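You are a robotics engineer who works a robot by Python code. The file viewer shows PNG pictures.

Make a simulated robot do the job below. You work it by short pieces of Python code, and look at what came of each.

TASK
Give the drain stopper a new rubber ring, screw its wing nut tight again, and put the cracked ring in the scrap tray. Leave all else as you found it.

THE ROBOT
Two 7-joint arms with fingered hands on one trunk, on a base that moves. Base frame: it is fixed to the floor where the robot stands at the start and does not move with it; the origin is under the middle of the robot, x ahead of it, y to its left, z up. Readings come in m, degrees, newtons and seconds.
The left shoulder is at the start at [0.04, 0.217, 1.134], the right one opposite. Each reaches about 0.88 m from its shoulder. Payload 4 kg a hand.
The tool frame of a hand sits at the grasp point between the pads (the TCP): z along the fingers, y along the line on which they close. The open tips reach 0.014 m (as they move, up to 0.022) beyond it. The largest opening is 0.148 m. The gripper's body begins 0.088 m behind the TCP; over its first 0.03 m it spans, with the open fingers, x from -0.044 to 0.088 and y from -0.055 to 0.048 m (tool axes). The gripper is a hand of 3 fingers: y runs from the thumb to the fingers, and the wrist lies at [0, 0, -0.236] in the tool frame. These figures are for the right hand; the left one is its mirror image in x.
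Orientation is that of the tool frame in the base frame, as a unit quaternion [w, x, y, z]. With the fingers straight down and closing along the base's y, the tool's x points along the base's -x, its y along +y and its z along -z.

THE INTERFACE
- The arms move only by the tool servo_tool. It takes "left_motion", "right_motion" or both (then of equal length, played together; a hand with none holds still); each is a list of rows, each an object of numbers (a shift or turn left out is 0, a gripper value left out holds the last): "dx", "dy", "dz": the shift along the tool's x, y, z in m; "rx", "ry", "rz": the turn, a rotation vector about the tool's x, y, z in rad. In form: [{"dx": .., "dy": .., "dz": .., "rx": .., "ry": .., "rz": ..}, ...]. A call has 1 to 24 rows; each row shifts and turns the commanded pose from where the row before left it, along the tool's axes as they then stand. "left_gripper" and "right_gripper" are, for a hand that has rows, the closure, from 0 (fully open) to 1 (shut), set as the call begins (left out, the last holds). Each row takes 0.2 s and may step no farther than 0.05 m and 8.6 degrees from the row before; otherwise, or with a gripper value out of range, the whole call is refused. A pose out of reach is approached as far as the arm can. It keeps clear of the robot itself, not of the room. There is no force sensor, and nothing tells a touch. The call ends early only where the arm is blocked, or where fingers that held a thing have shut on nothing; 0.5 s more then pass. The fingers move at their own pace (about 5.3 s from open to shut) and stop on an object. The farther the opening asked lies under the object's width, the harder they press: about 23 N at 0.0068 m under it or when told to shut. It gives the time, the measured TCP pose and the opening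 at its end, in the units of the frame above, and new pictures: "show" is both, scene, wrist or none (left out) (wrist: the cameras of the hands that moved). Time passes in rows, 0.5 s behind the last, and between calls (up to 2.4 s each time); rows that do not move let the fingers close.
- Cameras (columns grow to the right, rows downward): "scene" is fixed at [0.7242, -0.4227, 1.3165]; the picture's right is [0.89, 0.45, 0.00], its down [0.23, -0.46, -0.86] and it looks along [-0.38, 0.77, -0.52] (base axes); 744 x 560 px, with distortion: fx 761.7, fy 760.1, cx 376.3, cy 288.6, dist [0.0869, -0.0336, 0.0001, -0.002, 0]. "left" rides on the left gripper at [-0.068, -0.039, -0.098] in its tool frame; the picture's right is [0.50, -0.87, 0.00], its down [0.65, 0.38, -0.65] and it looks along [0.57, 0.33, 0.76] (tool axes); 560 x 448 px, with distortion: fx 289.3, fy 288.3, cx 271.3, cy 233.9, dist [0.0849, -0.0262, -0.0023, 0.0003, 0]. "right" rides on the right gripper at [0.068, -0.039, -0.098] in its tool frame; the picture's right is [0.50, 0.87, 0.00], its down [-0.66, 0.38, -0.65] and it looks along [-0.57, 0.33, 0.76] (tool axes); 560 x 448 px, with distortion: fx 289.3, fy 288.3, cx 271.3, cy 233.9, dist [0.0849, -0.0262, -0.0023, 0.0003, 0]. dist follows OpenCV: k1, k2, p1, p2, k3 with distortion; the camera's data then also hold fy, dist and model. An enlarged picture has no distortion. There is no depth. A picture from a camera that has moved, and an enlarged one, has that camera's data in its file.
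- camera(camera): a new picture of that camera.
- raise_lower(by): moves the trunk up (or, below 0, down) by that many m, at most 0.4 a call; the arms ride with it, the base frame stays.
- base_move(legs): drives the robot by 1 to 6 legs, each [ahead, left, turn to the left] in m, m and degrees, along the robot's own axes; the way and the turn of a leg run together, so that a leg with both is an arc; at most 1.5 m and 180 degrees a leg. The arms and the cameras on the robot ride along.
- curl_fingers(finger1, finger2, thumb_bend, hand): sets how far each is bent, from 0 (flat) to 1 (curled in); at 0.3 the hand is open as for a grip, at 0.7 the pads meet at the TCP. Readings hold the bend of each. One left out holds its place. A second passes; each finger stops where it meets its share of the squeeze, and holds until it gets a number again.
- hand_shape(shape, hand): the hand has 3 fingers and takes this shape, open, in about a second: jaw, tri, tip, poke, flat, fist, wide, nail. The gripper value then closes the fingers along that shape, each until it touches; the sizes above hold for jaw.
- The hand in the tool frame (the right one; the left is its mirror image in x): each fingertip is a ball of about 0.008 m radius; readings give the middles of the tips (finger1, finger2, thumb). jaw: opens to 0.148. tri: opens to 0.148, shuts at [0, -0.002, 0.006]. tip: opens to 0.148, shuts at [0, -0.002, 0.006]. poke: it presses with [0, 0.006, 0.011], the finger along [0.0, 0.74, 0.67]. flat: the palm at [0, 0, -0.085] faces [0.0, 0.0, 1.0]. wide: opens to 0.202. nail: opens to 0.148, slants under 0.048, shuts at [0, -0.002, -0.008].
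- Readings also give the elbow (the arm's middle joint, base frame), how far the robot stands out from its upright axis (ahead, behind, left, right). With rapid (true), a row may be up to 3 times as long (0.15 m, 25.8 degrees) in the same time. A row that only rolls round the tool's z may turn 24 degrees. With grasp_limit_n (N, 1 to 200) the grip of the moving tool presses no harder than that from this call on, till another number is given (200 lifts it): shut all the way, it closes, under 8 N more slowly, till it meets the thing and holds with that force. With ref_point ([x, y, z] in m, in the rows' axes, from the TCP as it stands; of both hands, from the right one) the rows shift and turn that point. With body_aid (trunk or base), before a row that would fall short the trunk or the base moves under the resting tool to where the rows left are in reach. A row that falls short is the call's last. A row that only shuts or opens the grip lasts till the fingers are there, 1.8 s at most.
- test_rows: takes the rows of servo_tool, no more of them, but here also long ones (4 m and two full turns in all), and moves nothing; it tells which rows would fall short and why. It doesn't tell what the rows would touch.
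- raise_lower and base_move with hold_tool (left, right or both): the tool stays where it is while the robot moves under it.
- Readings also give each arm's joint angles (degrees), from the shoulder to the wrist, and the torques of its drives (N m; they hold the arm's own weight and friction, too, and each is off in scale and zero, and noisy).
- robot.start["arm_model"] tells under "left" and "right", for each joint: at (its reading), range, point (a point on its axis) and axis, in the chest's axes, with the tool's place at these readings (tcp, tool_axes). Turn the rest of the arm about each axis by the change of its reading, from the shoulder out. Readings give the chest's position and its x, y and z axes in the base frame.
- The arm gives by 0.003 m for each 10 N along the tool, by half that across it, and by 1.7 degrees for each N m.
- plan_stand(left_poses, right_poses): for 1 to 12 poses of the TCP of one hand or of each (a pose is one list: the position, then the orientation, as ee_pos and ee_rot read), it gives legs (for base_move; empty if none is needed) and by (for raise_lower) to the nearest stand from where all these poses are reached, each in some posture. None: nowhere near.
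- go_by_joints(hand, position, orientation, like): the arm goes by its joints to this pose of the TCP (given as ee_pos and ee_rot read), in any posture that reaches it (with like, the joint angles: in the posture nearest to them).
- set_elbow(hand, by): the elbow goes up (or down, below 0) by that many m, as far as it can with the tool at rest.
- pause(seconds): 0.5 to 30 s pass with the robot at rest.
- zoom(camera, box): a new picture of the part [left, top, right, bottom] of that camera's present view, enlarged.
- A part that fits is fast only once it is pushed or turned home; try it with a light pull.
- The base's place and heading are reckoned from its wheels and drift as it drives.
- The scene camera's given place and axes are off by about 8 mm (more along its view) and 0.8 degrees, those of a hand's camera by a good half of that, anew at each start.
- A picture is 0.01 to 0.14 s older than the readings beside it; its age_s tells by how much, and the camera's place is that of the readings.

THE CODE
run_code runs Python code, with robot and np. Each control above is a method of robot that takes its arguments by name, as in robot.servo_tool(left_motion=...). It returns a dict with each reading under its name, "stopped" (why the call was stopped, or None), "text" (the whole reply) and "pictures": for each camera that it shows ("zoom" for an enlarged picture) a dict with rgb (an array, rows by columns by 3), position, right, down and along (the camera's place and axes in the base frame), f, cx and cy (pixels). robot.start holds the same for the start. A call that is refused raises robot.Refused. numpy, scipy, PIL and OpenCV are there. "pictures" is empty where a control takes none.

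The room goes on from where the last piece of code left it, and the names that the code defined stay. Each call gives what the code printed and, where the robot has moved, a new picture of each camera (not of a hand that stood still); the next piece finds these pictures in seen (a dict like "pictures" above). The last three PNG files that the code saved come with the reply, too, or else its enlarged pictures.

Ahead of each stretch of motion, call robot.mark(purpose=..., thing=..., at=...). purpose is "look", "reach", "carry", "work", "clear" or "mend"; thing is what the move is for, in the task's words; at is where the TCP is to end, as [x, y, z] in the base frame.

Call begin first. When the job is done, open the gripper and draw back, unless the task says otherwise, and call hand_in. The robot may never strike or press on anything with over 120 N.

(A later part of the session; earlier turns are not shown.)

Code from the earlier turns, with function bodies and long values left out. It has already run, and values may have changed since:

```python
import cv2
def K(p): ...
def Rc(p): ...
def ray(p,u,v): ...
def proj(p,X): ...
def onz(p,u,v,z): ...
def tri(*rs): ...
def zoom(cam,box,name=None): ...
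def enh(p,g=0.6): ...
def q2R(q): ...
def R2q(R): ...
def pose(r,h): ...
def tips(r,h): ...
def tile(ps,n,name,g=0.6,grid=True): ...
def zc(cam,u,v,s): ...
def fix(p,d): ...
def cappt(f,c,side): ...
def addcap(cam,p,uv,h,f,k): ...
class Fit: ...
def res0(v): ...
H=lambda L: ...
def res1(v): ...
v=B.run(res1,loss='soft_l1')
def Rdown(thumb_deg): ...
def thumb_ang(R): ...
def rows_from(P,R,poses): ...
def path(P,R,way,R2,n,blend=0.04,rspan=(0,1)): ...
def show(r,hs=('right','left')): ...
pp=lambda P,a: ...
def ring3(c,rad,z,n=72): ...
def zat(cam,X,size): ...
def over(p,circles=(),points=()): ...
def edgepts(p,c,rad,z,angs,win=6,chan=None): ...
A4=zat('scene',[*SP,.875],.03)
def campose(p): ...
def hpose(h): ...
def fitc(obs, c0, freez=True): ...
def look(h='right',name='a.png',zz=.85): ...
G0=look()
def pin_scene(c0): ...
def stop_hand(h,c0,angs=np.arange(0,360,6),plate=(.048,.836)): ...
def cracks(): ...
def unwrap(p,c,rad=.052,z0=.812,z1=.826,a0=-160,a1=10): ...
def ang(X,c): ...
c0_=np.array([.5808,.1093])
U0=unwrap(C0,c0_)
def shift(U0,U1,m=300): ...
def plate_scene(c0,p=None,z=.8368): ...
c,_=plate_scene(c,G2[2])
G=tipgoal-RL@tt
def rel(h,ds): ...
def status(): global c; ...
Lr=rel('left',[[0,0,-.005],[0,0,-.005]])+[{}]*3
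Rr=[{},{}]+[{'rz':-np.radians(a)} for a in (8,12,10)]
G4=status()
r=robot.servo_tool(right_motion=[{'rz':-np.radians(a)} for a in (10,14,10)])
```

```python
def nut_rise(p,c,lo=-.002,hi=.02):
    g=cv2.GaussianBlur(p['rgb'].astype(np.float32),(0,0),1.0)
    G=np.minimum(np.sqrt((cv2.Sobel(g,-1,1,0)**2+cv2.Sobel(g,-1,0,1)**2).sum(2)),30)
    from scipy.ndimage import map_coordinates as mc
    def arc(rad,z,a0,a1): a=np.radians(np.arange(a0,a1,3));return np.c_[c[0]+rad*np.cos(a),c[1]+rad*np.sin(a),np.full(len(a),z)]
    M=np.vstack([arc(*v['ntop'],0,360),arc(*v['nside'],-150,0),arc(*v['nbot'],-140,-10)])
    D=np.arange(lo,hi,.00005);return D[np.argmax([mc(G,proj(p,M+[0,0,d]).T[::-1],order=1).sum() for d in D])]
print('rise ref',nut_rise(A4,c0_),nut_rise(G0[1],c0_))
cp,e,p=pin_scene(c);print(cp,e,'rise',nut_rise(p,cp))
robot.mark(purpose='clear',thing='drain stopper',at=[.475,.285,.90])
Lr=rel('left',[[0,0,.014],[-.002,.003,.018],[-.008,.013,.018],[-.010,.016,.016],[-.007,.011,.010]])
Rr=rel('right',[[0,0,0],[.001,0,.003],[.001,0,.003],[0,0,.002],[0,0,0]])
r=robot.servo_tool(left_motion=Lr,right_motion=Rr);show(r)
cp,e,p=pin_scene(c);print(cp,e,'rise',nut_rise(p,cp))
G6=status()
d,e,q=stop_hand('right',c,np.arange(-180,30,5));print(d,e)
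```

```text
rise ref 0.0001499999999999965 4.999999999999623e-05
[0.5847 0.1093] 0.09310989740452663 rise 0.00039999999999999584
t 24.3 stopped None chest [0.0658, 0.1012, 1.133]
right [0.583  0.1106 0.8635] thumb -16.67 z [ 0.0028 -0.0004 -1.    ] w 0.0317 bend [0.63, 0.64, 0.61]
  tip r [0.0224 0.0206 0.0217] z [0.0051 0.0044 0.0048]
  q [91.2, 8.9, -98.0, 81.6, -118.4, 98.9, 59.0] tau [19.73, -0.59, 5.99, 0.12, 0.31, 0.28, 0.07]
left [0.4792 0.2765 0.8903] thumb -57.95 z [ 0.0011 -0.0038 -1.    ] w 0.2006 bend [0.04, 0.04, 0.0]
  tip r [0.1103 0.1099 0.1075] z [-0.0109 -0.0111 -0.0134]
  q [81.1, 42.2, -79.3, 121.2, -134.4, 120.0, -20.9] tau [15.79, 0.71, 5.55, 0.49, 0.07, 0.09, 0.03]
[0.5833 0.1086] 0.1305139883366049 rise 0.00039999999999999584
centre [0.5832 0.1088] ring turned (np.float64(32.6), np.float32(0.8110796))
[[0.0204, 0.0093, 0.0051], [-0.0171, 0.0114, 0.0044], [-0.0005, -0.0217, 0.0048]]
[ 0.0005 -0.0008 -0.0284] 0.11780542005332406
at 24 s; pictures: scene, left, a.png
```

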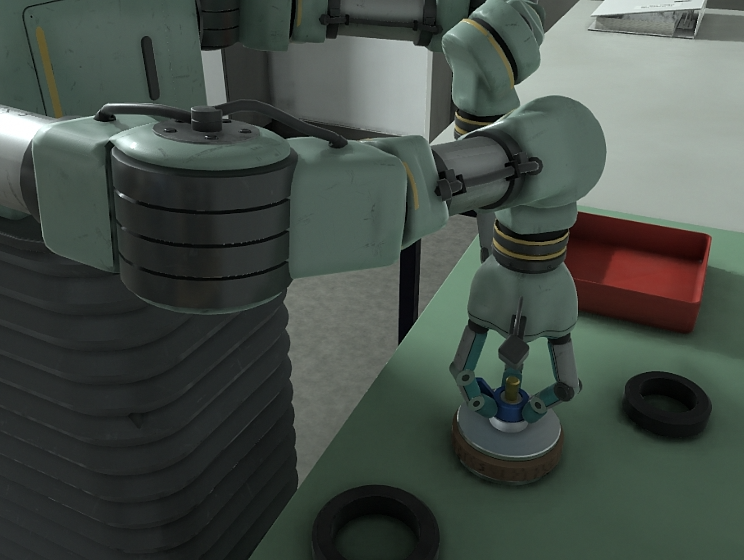

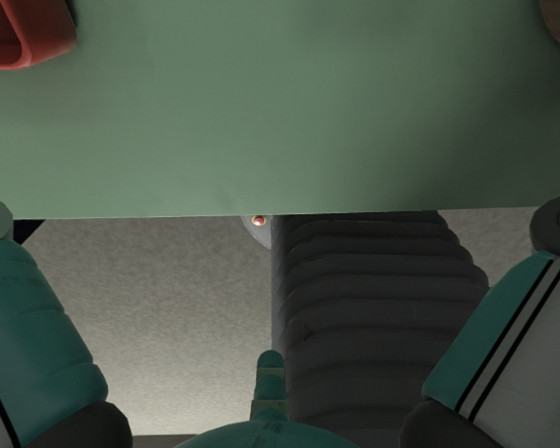

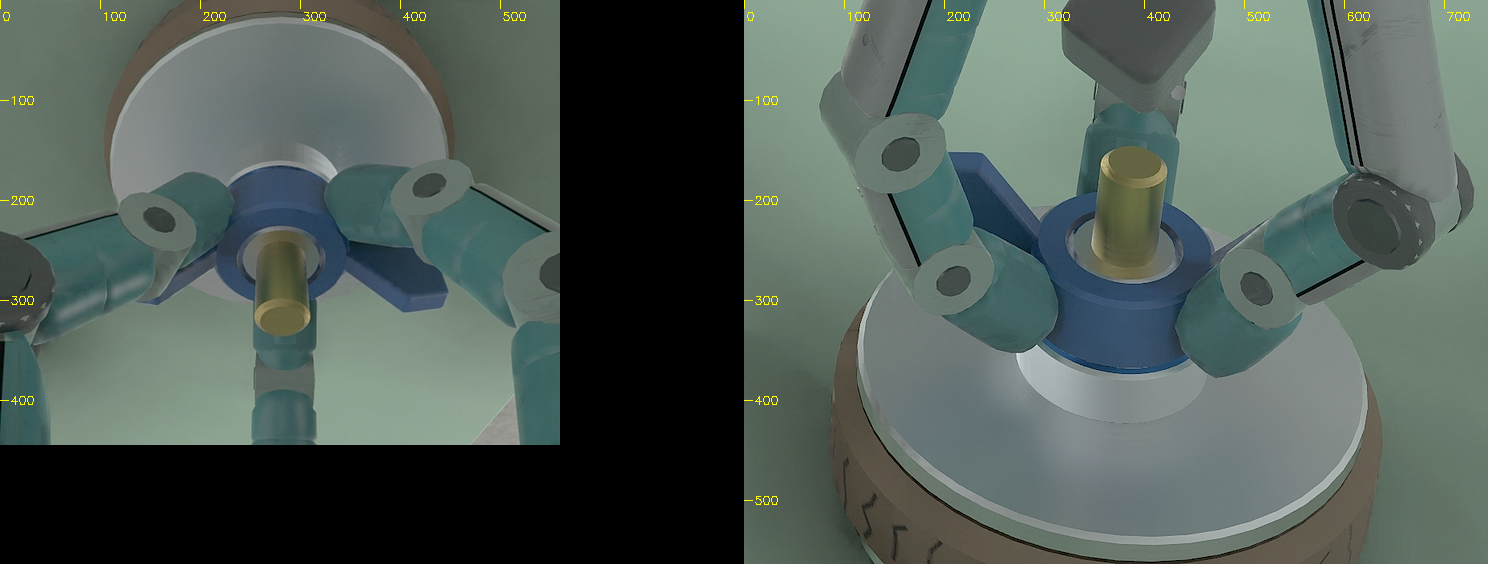

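```python
robot.mark(purpose='work',thing='wing nut',at=[float(c[0]),float(c[1]),0.865])
Rr=[{'rz':-np.radians(a)} for a in (12,20,22,22,20,14)]
r=robot.servo_tool(right_motion=Rr,left_motion=[{}]*6,left_gripper=0.4);show(r)
G7=status()
cp,e,p=pin_scene(c);print(cp,e,'rise',nut_rise(p,c))
tile([G7[0],over(G7[1],[],tips(r,'right'))],2,'a.png')
```

```text
t 26.0 stopped None chest [0.0658, 0.101, 1.1332]
right [0.5832 0.1107 0.864 ] thumb 93.21 z [ 0.0001 -0.002  -1.    ] w 0.0318 bend [0.63, 0.63, 0.61]
  tip r [0.022  0.0212 0.0223] z [0.0051 0.005  0.0039]
  q [96.6, 7.6, -106.8, 81.4, -107.6, 89.8, -48.0] tau [19.39, -1.7, 5.2, -0.37, 0.37, 0.17, 0.01]
left [0.4792 0.2764 0.8899] thumb -57.95 z [ 0.0006 -0.0019 -1.    ] w 0.1241 bend [0.41, 0.41, 0.35]
  tip r [0.0615 0.0619 0.0681] z [0.0071 0.0085 0.0086]
  q [81.0, 42.2, -79.4, 121.1, -134.5, 120.0, -20.9] tau [15.47, 0.95, 5.7, 0.65, -0.01, -0.04, 0.07]
centre [0.5831 0.11  ] ring turned (np.float64(33.800000000000004), np.float32(0.8503261))
[[0.0193, 0.0106, 0.0051], [-0.0183, 0.0108, 0.005], [-0.0001, -0.0223, 0.0039]]
[0.5831 0.1099] 0.12773177491053272 rise 0.0007999999999999952
at 26 s; pictures: scene, right, left, a.png
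```

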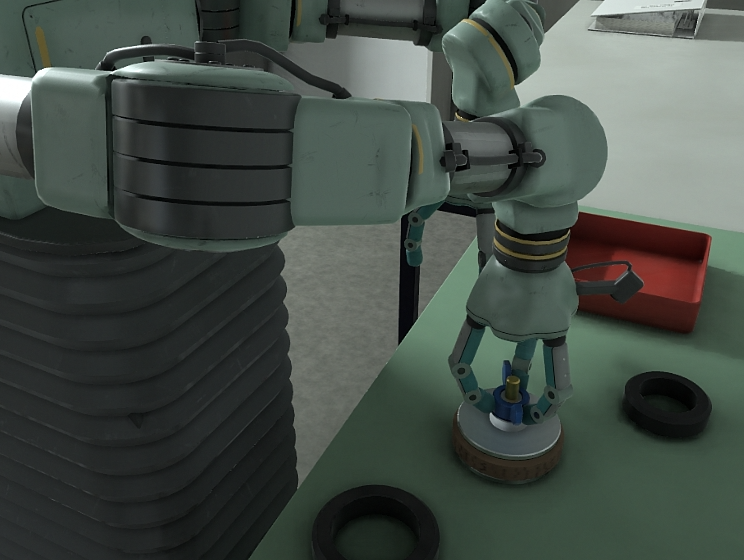

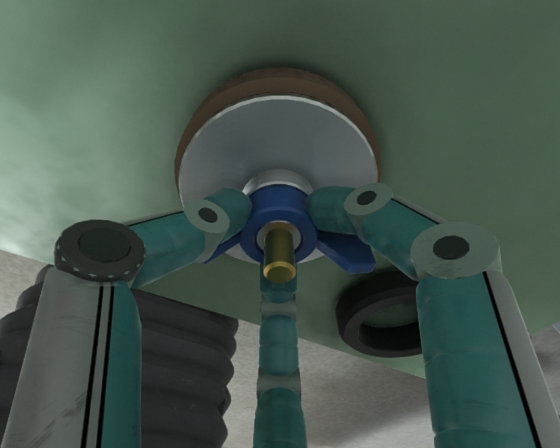

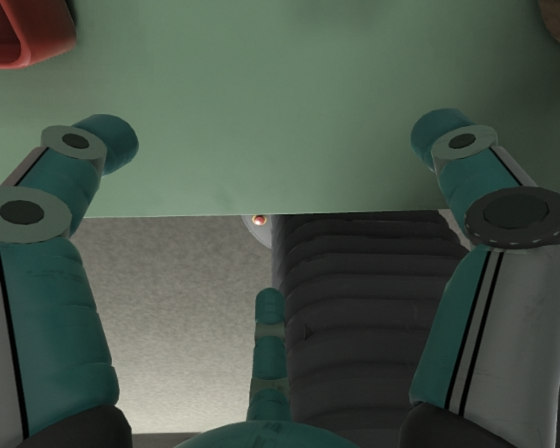

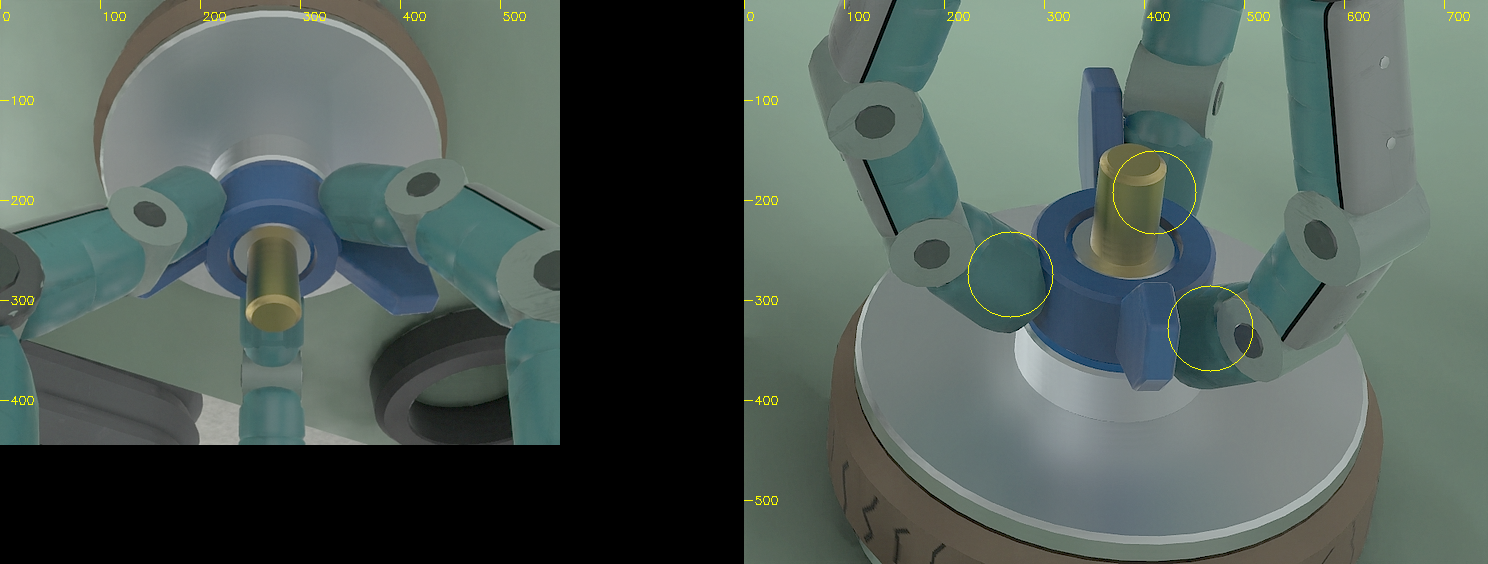

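```python
Rr=[{'rz':-np.radians(a)} for a in (14,23,23,23,23,14)]+[{'dz':-.002},{'dz':-.002}]
r=robot.servo_tool(right_motion=Rr);show(r,['right'])
G8=status()
cp,e,p=pin_scene(c);print(cp,e,'rise',nut_rise(p,c))
```

```text
t 28.2 stopped None chest [0.0663, 0.1011, 1.1331]
right [0.5829 0.111  0.8647] thumb -146.82 z [ 0.0018 -0.001  -1.    ] w 0.0323 bend [0.63, 0.63, 0.61]
  tip r [0.0214 0.0221 0.0223] z [0.0048 0.0042 0.0039]
  q [101.2, 6.0, -113.9, 81.7, -99.0, 82.6, -166.1] tau [23.86, 0.33, 7.47, -1.93, -0.14, -0.03, 0.11]
centre [0.5827 0.1094] ring turned (np.float64(35.800000000000004), np.float32(0.79864436))
[[0.0184, 0.0109, 0.0048], [-0.0194, 0.0106, 0.0042], [-0.0001, -0.0223, 0.0039]]
[0.5828 0.1093] 0.1362555565982055 rise 0.001549999999999994
at 28 s; pictures: scene, right, left, a.png
```

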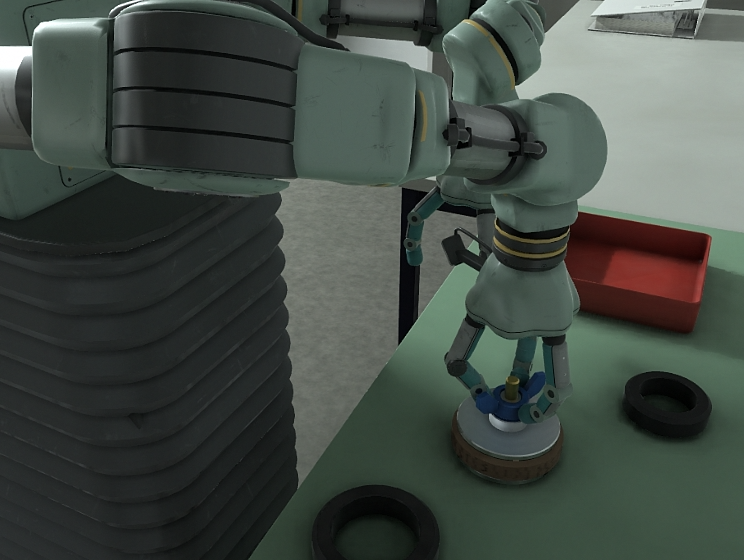

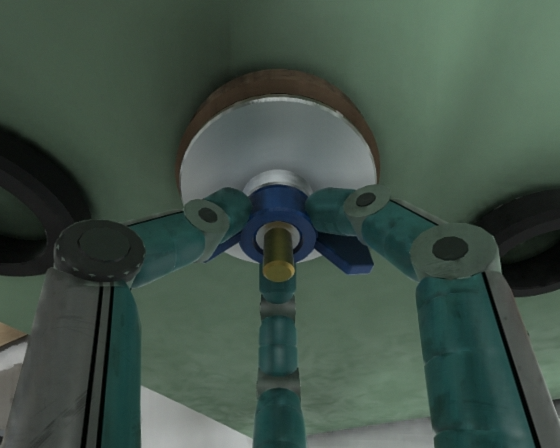

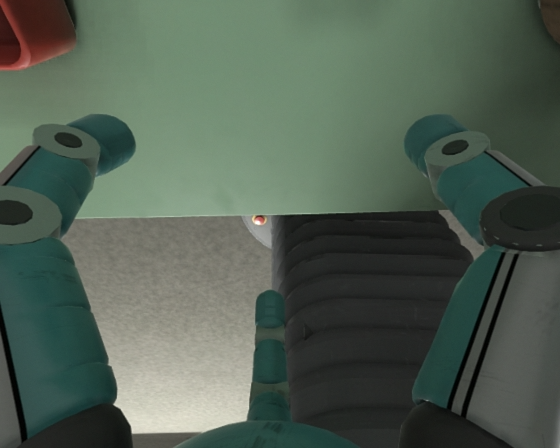

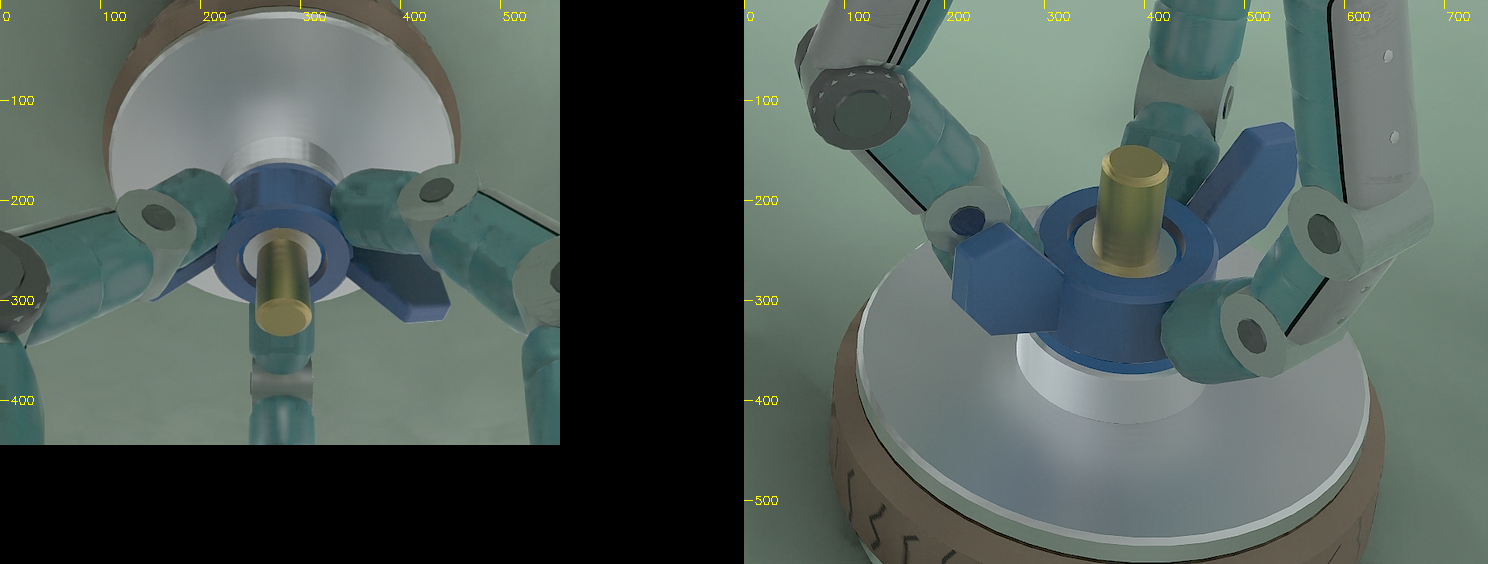

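```python
r=robot.servo_tool(right_motion=[{'dz':-.003}]);show(r,['right'])
G9=status()
cp,e,p=pin_scene(c);print(cp,e,'rise',nut_rise(p,c))
```

```text
t 29.0 stopped None chest [0.0656, 0.1007, 1.1334]
right [0.5831 0.1111 0.8674] thumb -146.87 z [ 0.0008 -0.0027 -1.    ] w 0.0313 bend [0.63, 0.63, 0.61]
  tip r [0.0214 0.0221 0.0227] z [0.0048 0.0042 0.005 ]
  q [101.4, 6.1, -113.8, 81.6, -98.8, 82.8, -166.4] tau [24.06, -0.14, 7.67, -2.41, -0.01, 0.15, 0.01]
centre [0.5826 0.1114] ring turned (np.float64(35.6), np.float32(0.8423009))
[[0.0184, 0.0109, 0.0048], [-0.0194, 0.0106, 0.0042], [-0.0002, -0.0227, 0.005]]
[0.5827 0.1119] 0.1673941485523028 rise 0.0018999999999999933
at 29 s; pictures: scene, a.png
```

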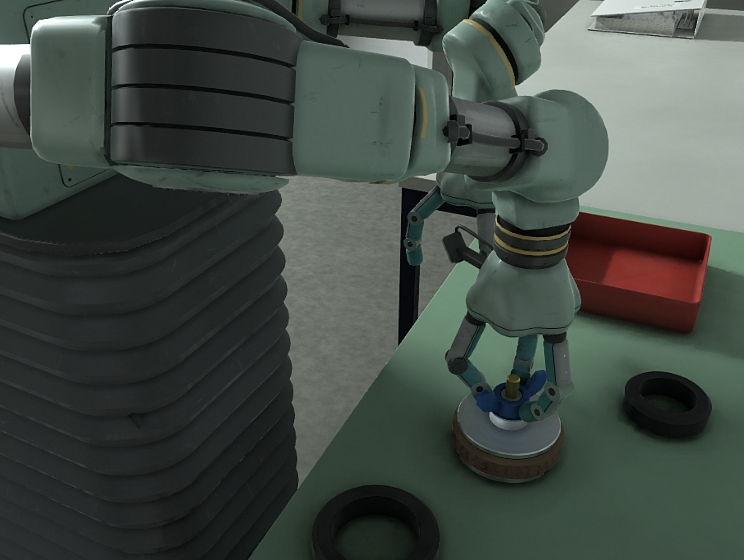

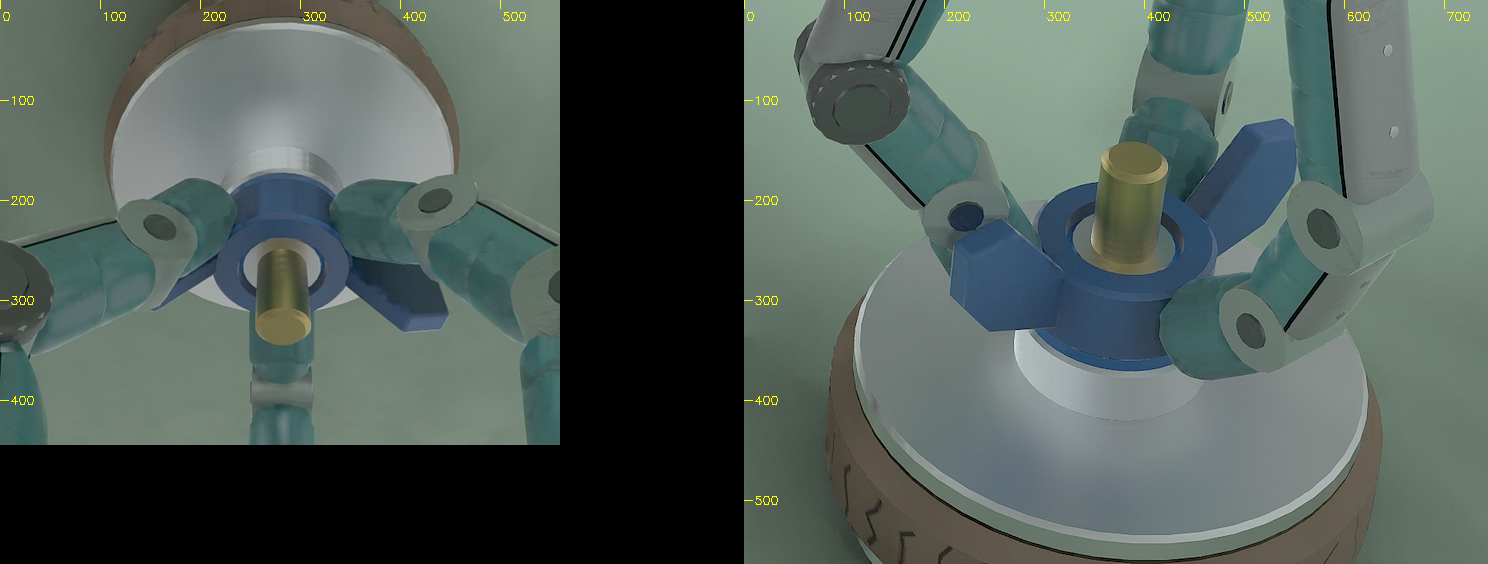

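```python
print('wing',ang(onz(G8[1],212,275,.872),[.5827,.1094]),ang(onz(G8[1],548,140,.872),[.5827,.1094]))
a=onz(G8[0],447,306,.875);P,R=campose(G8[0]);print(ang(a,P))
r=robot.servo_tool(right_motion=[{'dz':.0035}])
robot.mark(purpose='reach',thing='wing nut',at=[.583,.110,0.865])
r=robot.servo_tool(right_motion=[{}],right_gripper=0.38);print(r['right_grip_width'])
if r['right_grip_width']>0.086:
    r=robot.servo_tool(right_motion=[{'rz':np.radians(a)} for a in [14]+[23]*12+[14]]);show(r,['right'])
G10=status()
d,e,q=stop_hand('right',c);print(d,e)
```

```text
wing -125.6674604150055 59.97655827338049
53.41076742272362
0.0905
t 34.4 stopped None chest [0.0652, 0.1015, 1.1339]
right [0.5827 0.1123 0.866 ] thumb -90.92 z [-0.    -0.002 -1.   ] w 0.0902 bend [0.45, 0.46, 0.46]
  tip r [0.0525 0.053  0.054 ] z [0.0055 0.0057 0.0059]
  q [86.1, 9.2, -89.3, 81.5, -128.9, 108.6, 128.5] tau [20.57, -1.5, 6.39, 0.33, -0.14, 0.07, 0.08]
centre [0.583  0.1097] ring turned (np.float64(36.0), np.float32(0.7941897))
[[0.0453, 0.0266, 0.0055], [-0.0457, 0.0269, 0.0057], [0.0006, -0.054, 0.0059]]
[ 0.0008 -0.0002 -0.0313] 0.12581284093666698
at 34 s; pictures: scene, right, a.png
```

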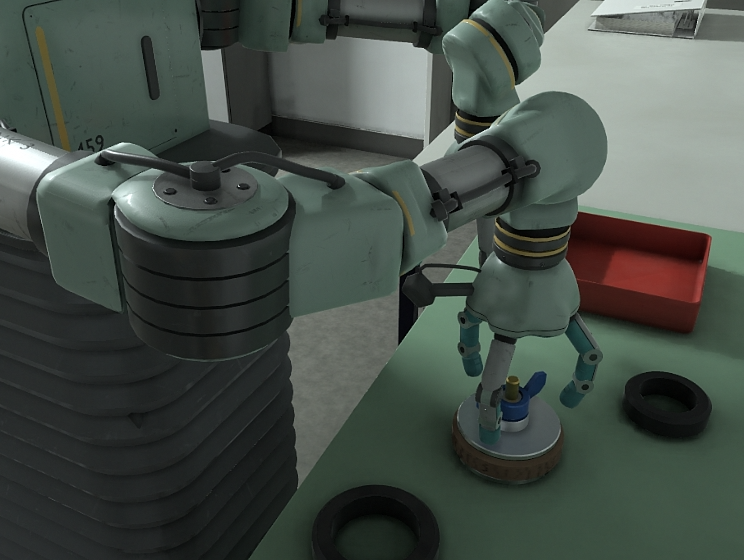

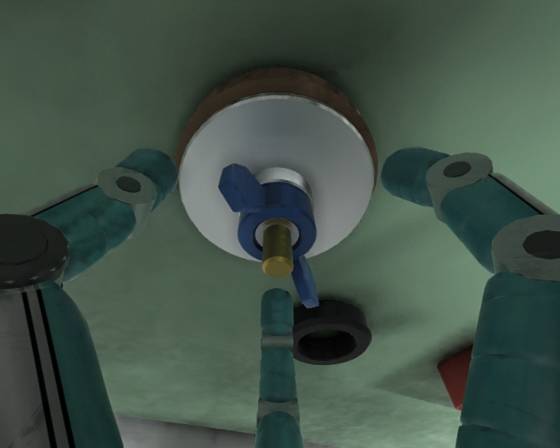

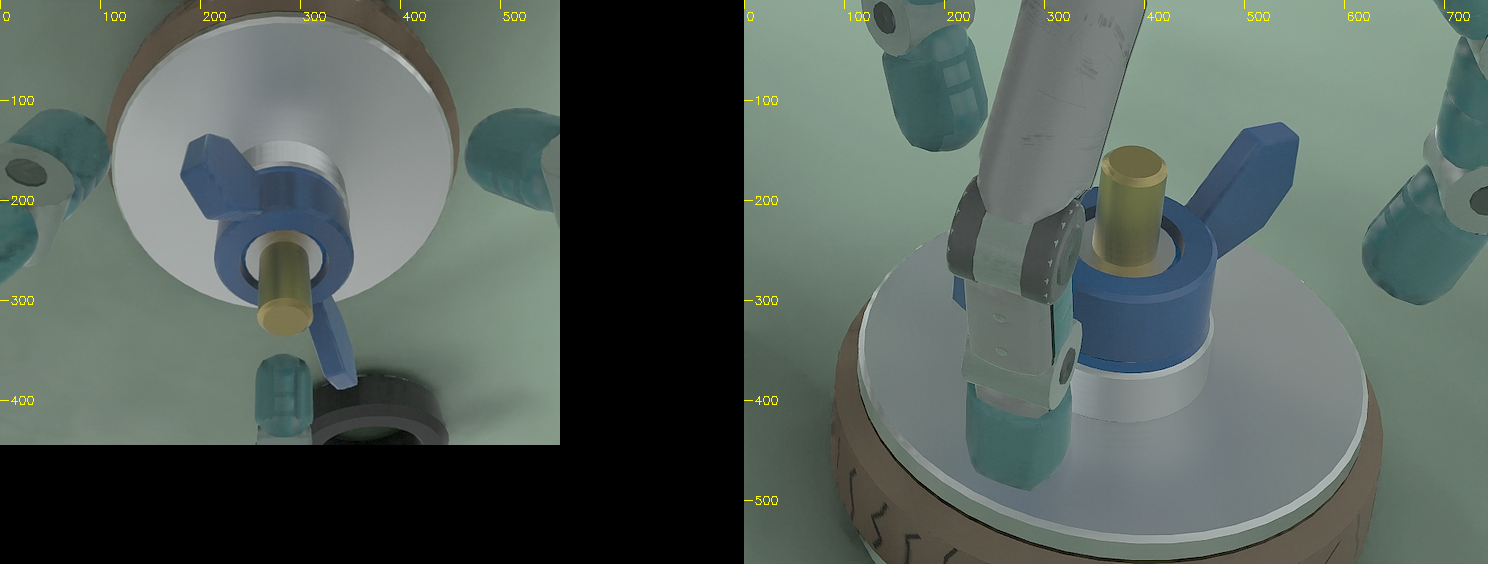

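```python
w1=onz(G10[0],193,168,.8765);w2=onz(G10[0],347,386,.8765);print('wings',ang(w2,w1))
rows=rel('right',[[.0006,-.0002,-.0012]]);rows[0]['rz']=np.radians(2.5)
r=robot.servo_tool(right_motion=rows+[{}]*11,right_gripper=1.0);show(r,['right'])
G11=status()
d,e,q=stop_hand('right',c,np.arange(100,310,5));print(d,e)
```

```text
wings 56.2344826552262
t 37.4 stopped None chest [0.0654, 0.1017, 1.1338]
right [0.5844 0.1117 0.8639] thumb -92.75 z [ 0.  0. -1.] w 0.0301 bend [0.62, 0.63, 0.61]
  tip r [0.0227 0.021  0.0231] z [0.006  0.0045 0.0048]
  q [85.8, 9.1, -89.2, 81.2, -129.2, 108.7, 130.2] tau [21.31, -0.37, 6.32, 0.5, 0.0, 0.27, 0.04]
centre [0.583  0.1097] ring turned (np.float64(36.0), np.float32(0.79091173))
[[0.02, 0.0107, 0.006], [-0.0177, 0.0113, 0.0045], [0.0007, -0.0231, 0.0048]]
[-0.0004 -0.0003 -0.0287] 0.06817479826919104
at 37 s; pictures: scene, right, a.png
```

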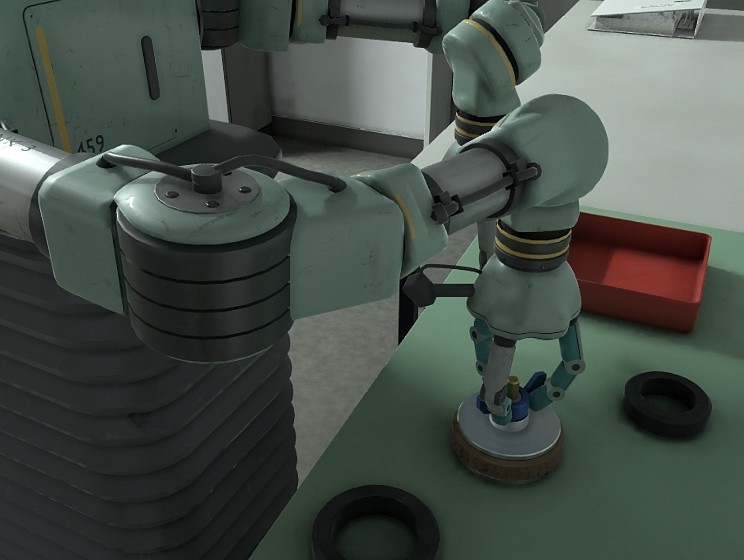

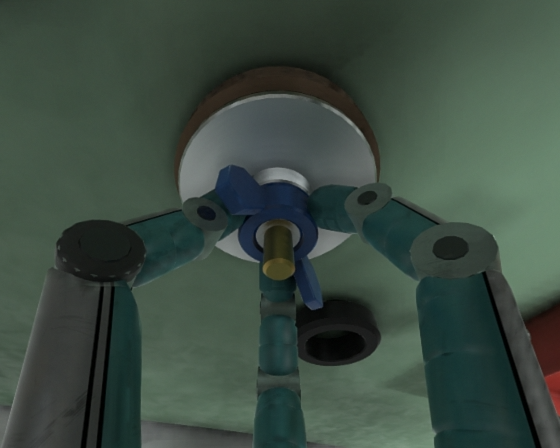

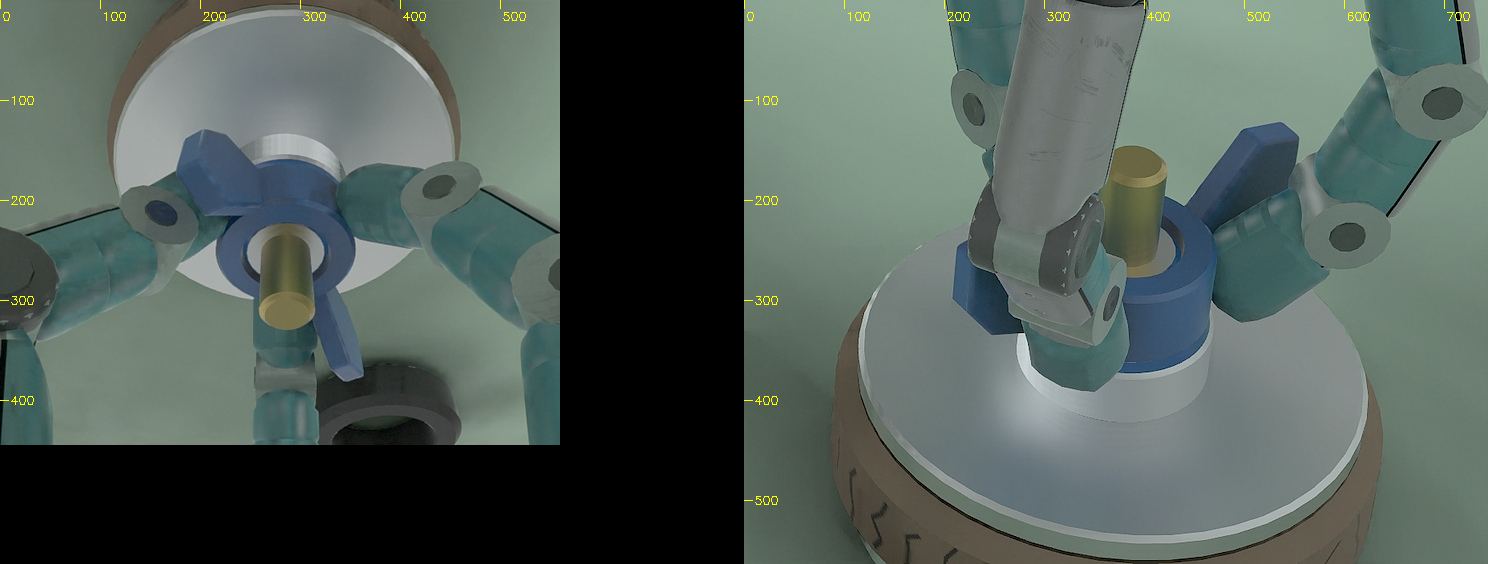

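```python
print('rise',nut_rise(zat('scene',[*c,.865],.03),c))
robot.mark(purpose='work',thing='wing nut',at=[.583,.110,0.866])
r=robot.servo_tool(right_motion=[{'rz':-np.radians(a)} for a in (12,20,22,22,22,22,18,12)]);show(r,['right'])
G12=status()
cp,e,p=pin_scene(c);print(cp,e,'rise',nut_rise(p,c),nut_rise(p,cp))
```

```text
rise 0.0016499999999999935
t 39.6 stopped None chest [0.0653, 0.1013, 1.1339]
right [0.5823 0.111  0.8641] thumb 56.76 z [ 0.0038 -0.0011 -1.    ] w 0.0298 bend [0.63, 0.63, 0.62]
  tip r [0.0227 0.0219 0.0217] z [0.006  0.0045 0.0052]
  q [96.1, 7.9, -105.6, 81.5, -109.0, 91.0, -11.9] tau [20.5, -0.74, 6.15, -0.28, 0.07, -0.07, 0.06]
centre [0.5843 0.1096] ring turned (np.float64(38.2), np.float32(0.8237815))
[[0.02, 0.0107, 0.006], [-0.0193, 0.0104, 0.0045], [0.0001, -0.0217, 0.0052]]
[0.584  0.1095] 0.25702475792017737 rise 0.0023499999999999927 0.002499999999999992
at 40 s; pictures: scene, right, a.png
```

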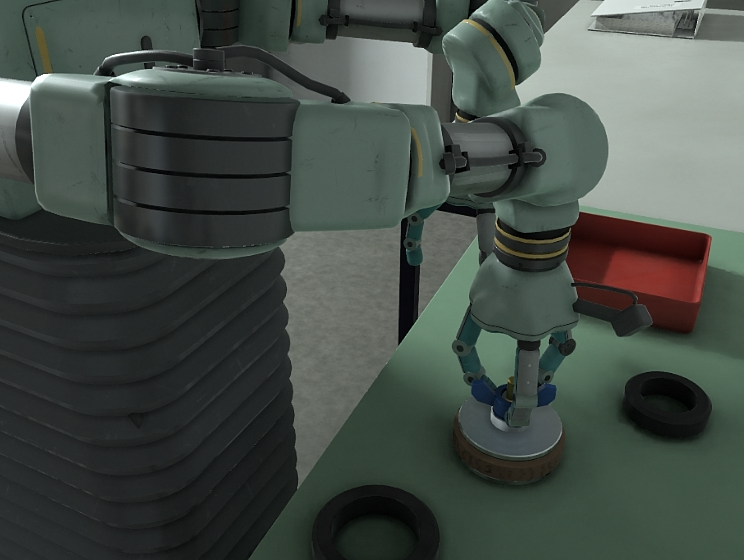

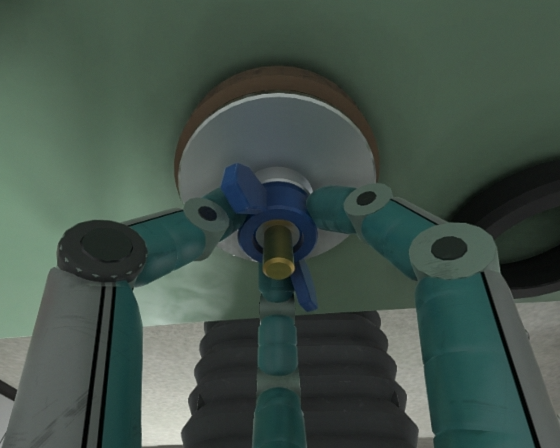

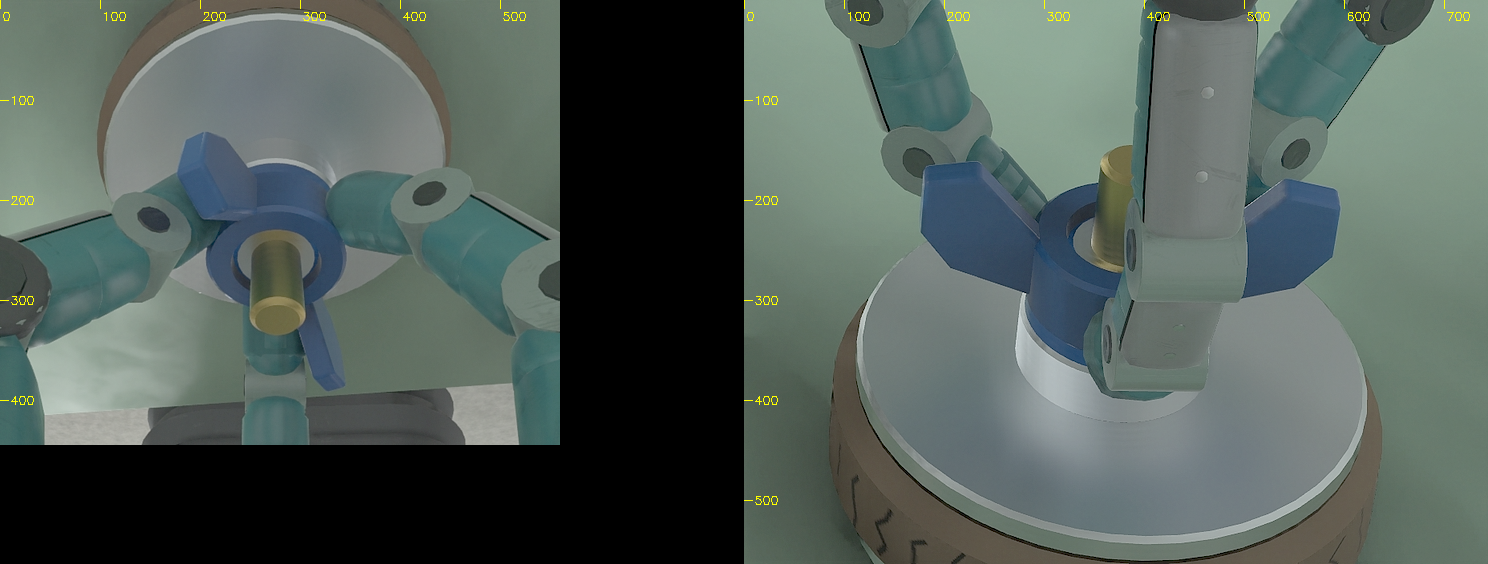

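```python
r=robot.servo_tool(right_motion=[{'dz':-.001,'rz':-np.radians(8)}]+[{'rz':-np.radians(a)} for a in (20,23,23,23,23,22,14)]);show(r,['right'])
G13=status()
cp,e,p=pin_scene(c);print(cp,e,'rise',nut_rise(p,c),nut_rise(p,cp))
d,e,q=stop_hand('right',c,np.arange(40,250,5));print(d,e)
```

```text
t 41.9 stopped None chest [0.0649, 0.1017, 1.1339]
right [0.5834 0.1116 0.8654] thumb -146.97 z [-0.0026  0.0037 -1.    ] w 0.0298 bend [0.63, 0.63, 0.62]
  tip r [0.0227 0.0203 0.0217] z [0.006  0.0053 0.0052]
  q [101.4, 6.1, -114.3, 81.3, -97.9, 81.9, -166.3] tau [20.82, 1.13, 5.12, -1.41, -0.2, 0.29, 0.0]
centre [0.5829 0.1101] ring turned (np.float64(39.6), np.float32(0.9121543))
[[0.02, 0.0107, 0.006], [-0.0172, 0.0107, 0.0053], [0.0001, -0.0217, 0.0052]]
[0.5828 0.11  ] 0.12802413817355074 rise 0.0031499999999999913 0.003199999999999991
[-0.0002  0.0003 -0.0301] 0.049054950726778325
at 42 s; pictures: scene, right, a.png
```

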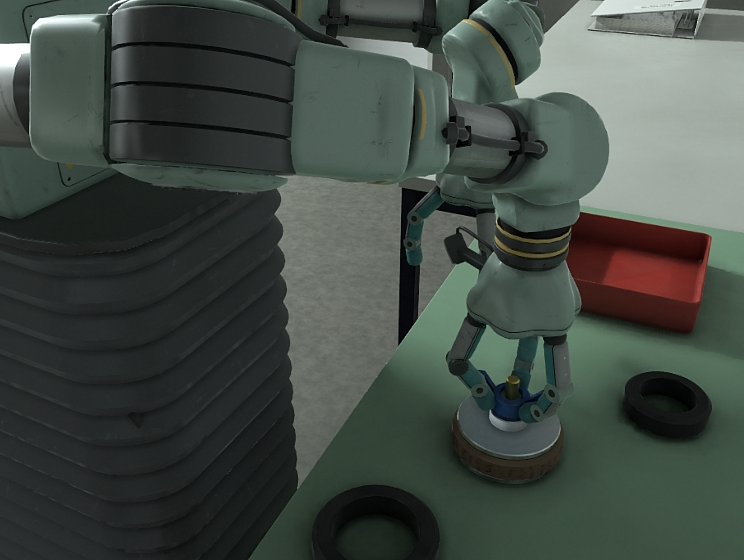

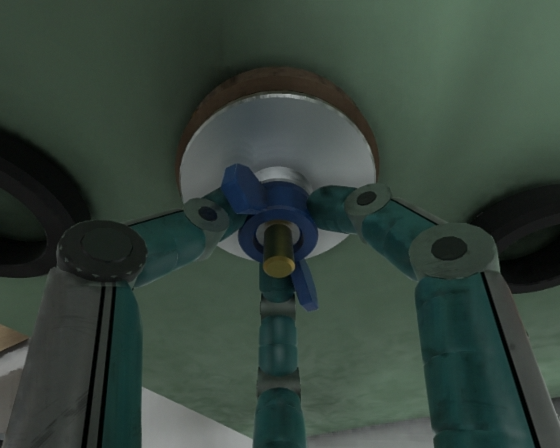

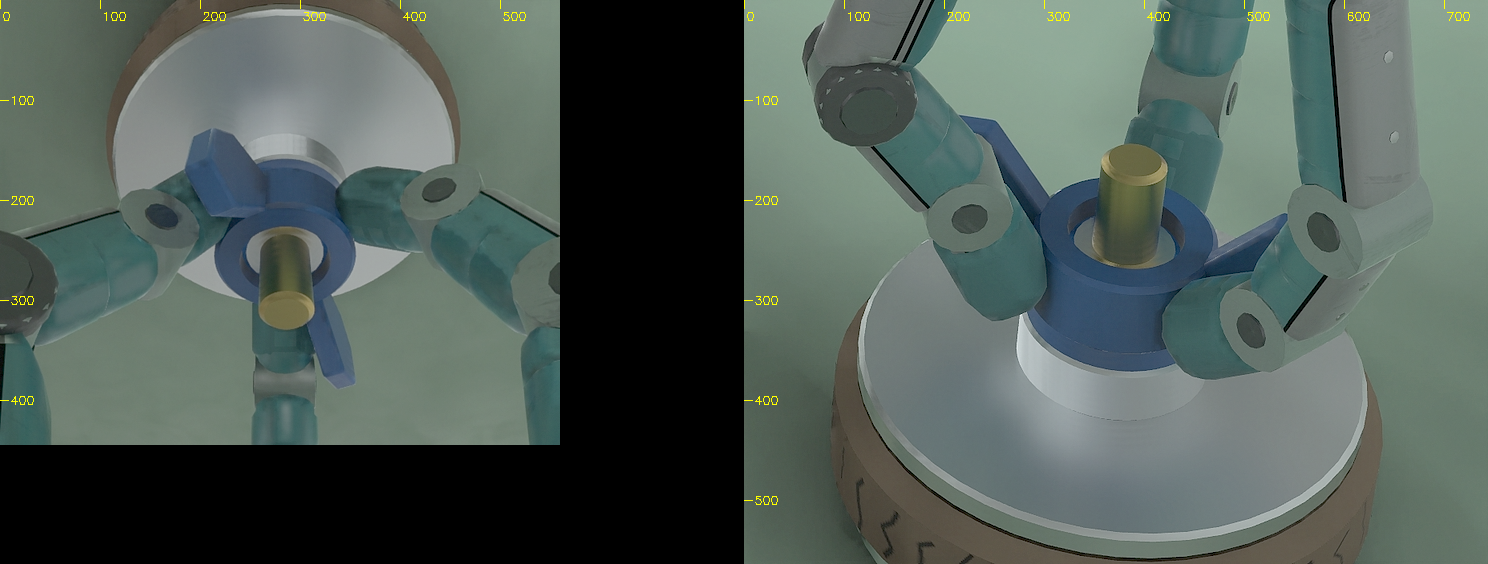

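```python
r=robot.servo_tool(right_motion=[{'dz':-.002},{'dz':-.0025}]);show(r,['right'])
G14=status()
cp,e,p=pin_scene(c);print(cp,e,'rise',nut_rise(p,c),nut_rise(p,cp))
d,e,q=stop_hand('right',c,np.arange(40,250,5));print(d,e)
```

```text
t 42.9 stopped None chest [0.0657, 0.1007, 1.1332]
right [0.584  0.1098 0.8676] thumb -146.97 z [-0.0018  0.001  -1.    ] w 0.0299 bend [0.63, 0.63, 0.62]
  tip r [0.0227 0.0203 0.0217] z [0.006  0.0053 0.0052]
  q [101.7, 6.1, -114.3, 81.4, -97.7, 82.2, -166.5] tau [24.65, -0.04, 7.72, -2.13, -0.09, 0.08, 0.06]
centre [0.5831 0.1107] ring turned (np.float64(40.6), np.float32(0.69129634))
[[0.02, 0.0107, 0.006], [-0.0172, 0.0107, 0.0053], [0.0001, -0.0217, 0.0052]]
[0.5829 0.1111] 0.10038068254922261 rise 0.0035499999999999907 0.0031499999999999913
[-0.      0.0002 -0.0307] 0.07920657140755849
at 43 s; pictures: scene, a.png
```

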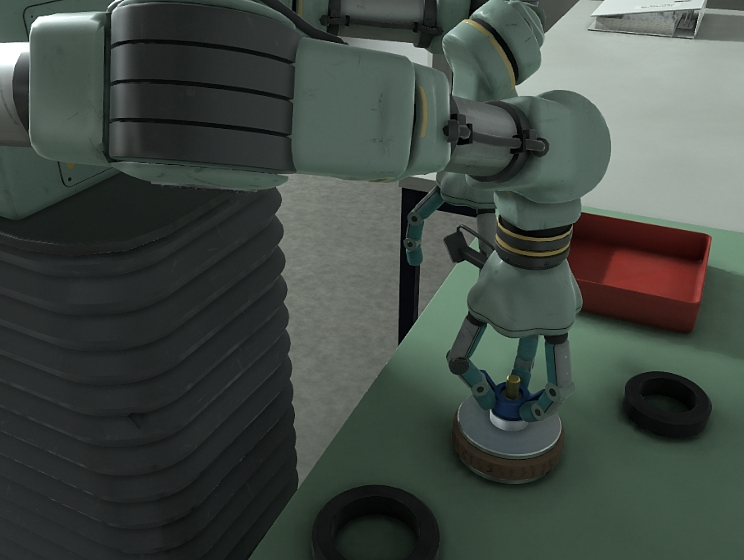

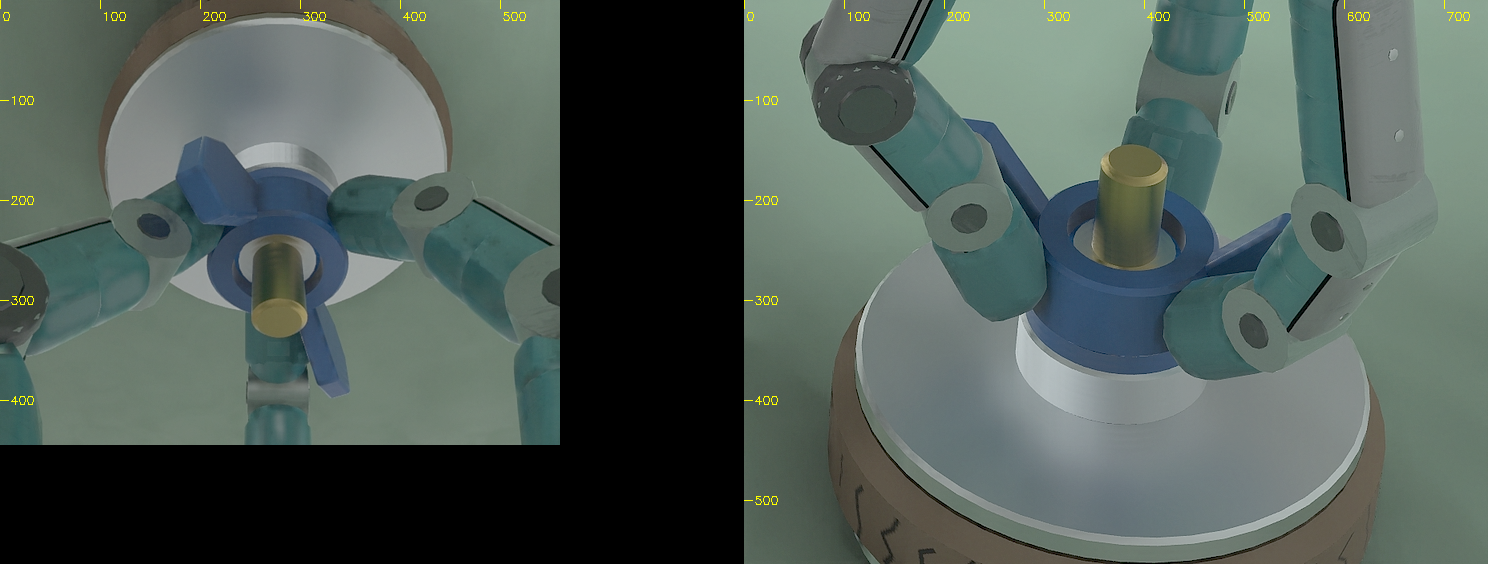

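```python
w1=onz(G14[0],190,172,.881);w2=onz(G14[0],340,396,.881);wa=ang(w2,w1);print('wings',wa)
r=robot.servo_tool(right_motion=[{'dz':.0038}])
robot.mark(purpose='reach',thing='wing nut',at=[.583,.110,0.866])
r=robot.servo_tool(right_motion=[{}],right_gripper=0.38);print(r['right_grip_width'])
tot=213.0-(wa-90);print(tot)
if r['right_grip_width']>0.086 and 295<tot<315:
    r=robot.servo_tool(right_motion=[{'rz':np.radians(a)} for a in [(tot-276)/2]+[23]*12+[(tot-276)/2]]);show(r,['right'])
G15=status()
d,e,q=stop_hand('right',c);print(d,e)
```

```text
wings -1.1256912643480623
0.091
304.12569126434806
t 48.3 stopped None chest [0.0654, 0.1006, 1.135]
right [0.5835 0.1114 0.8672] thumb -91.38 z [-0.002  0.002 -1.   ] w 0.0917 bend [0.45, 0.45, 0.45]
  tip r [0.0536 0.0546 0.0542] z [0.006  0.0056 0.0057]
  q [86.2, 9.2, -89.9, 81.4, -128.2, 107.7, 129.2] tau [21.27, -0.46, 6.37, 0.42, -0.11, 0.13, 0.08]
centre [0.5834 0.1095] ring turned (np.float64(39.800000000000004), np.float32(0.88321483))
[[0.0462, 0.0272, 0.006], [-0.0475, 0.0269, 0.0056], [0.0006, -0.0542, 0.0057]]
[ 0.0001  0.     -0.0309] 0.10951425910260203
at 48 s; pictures: scene, right, a.png
```

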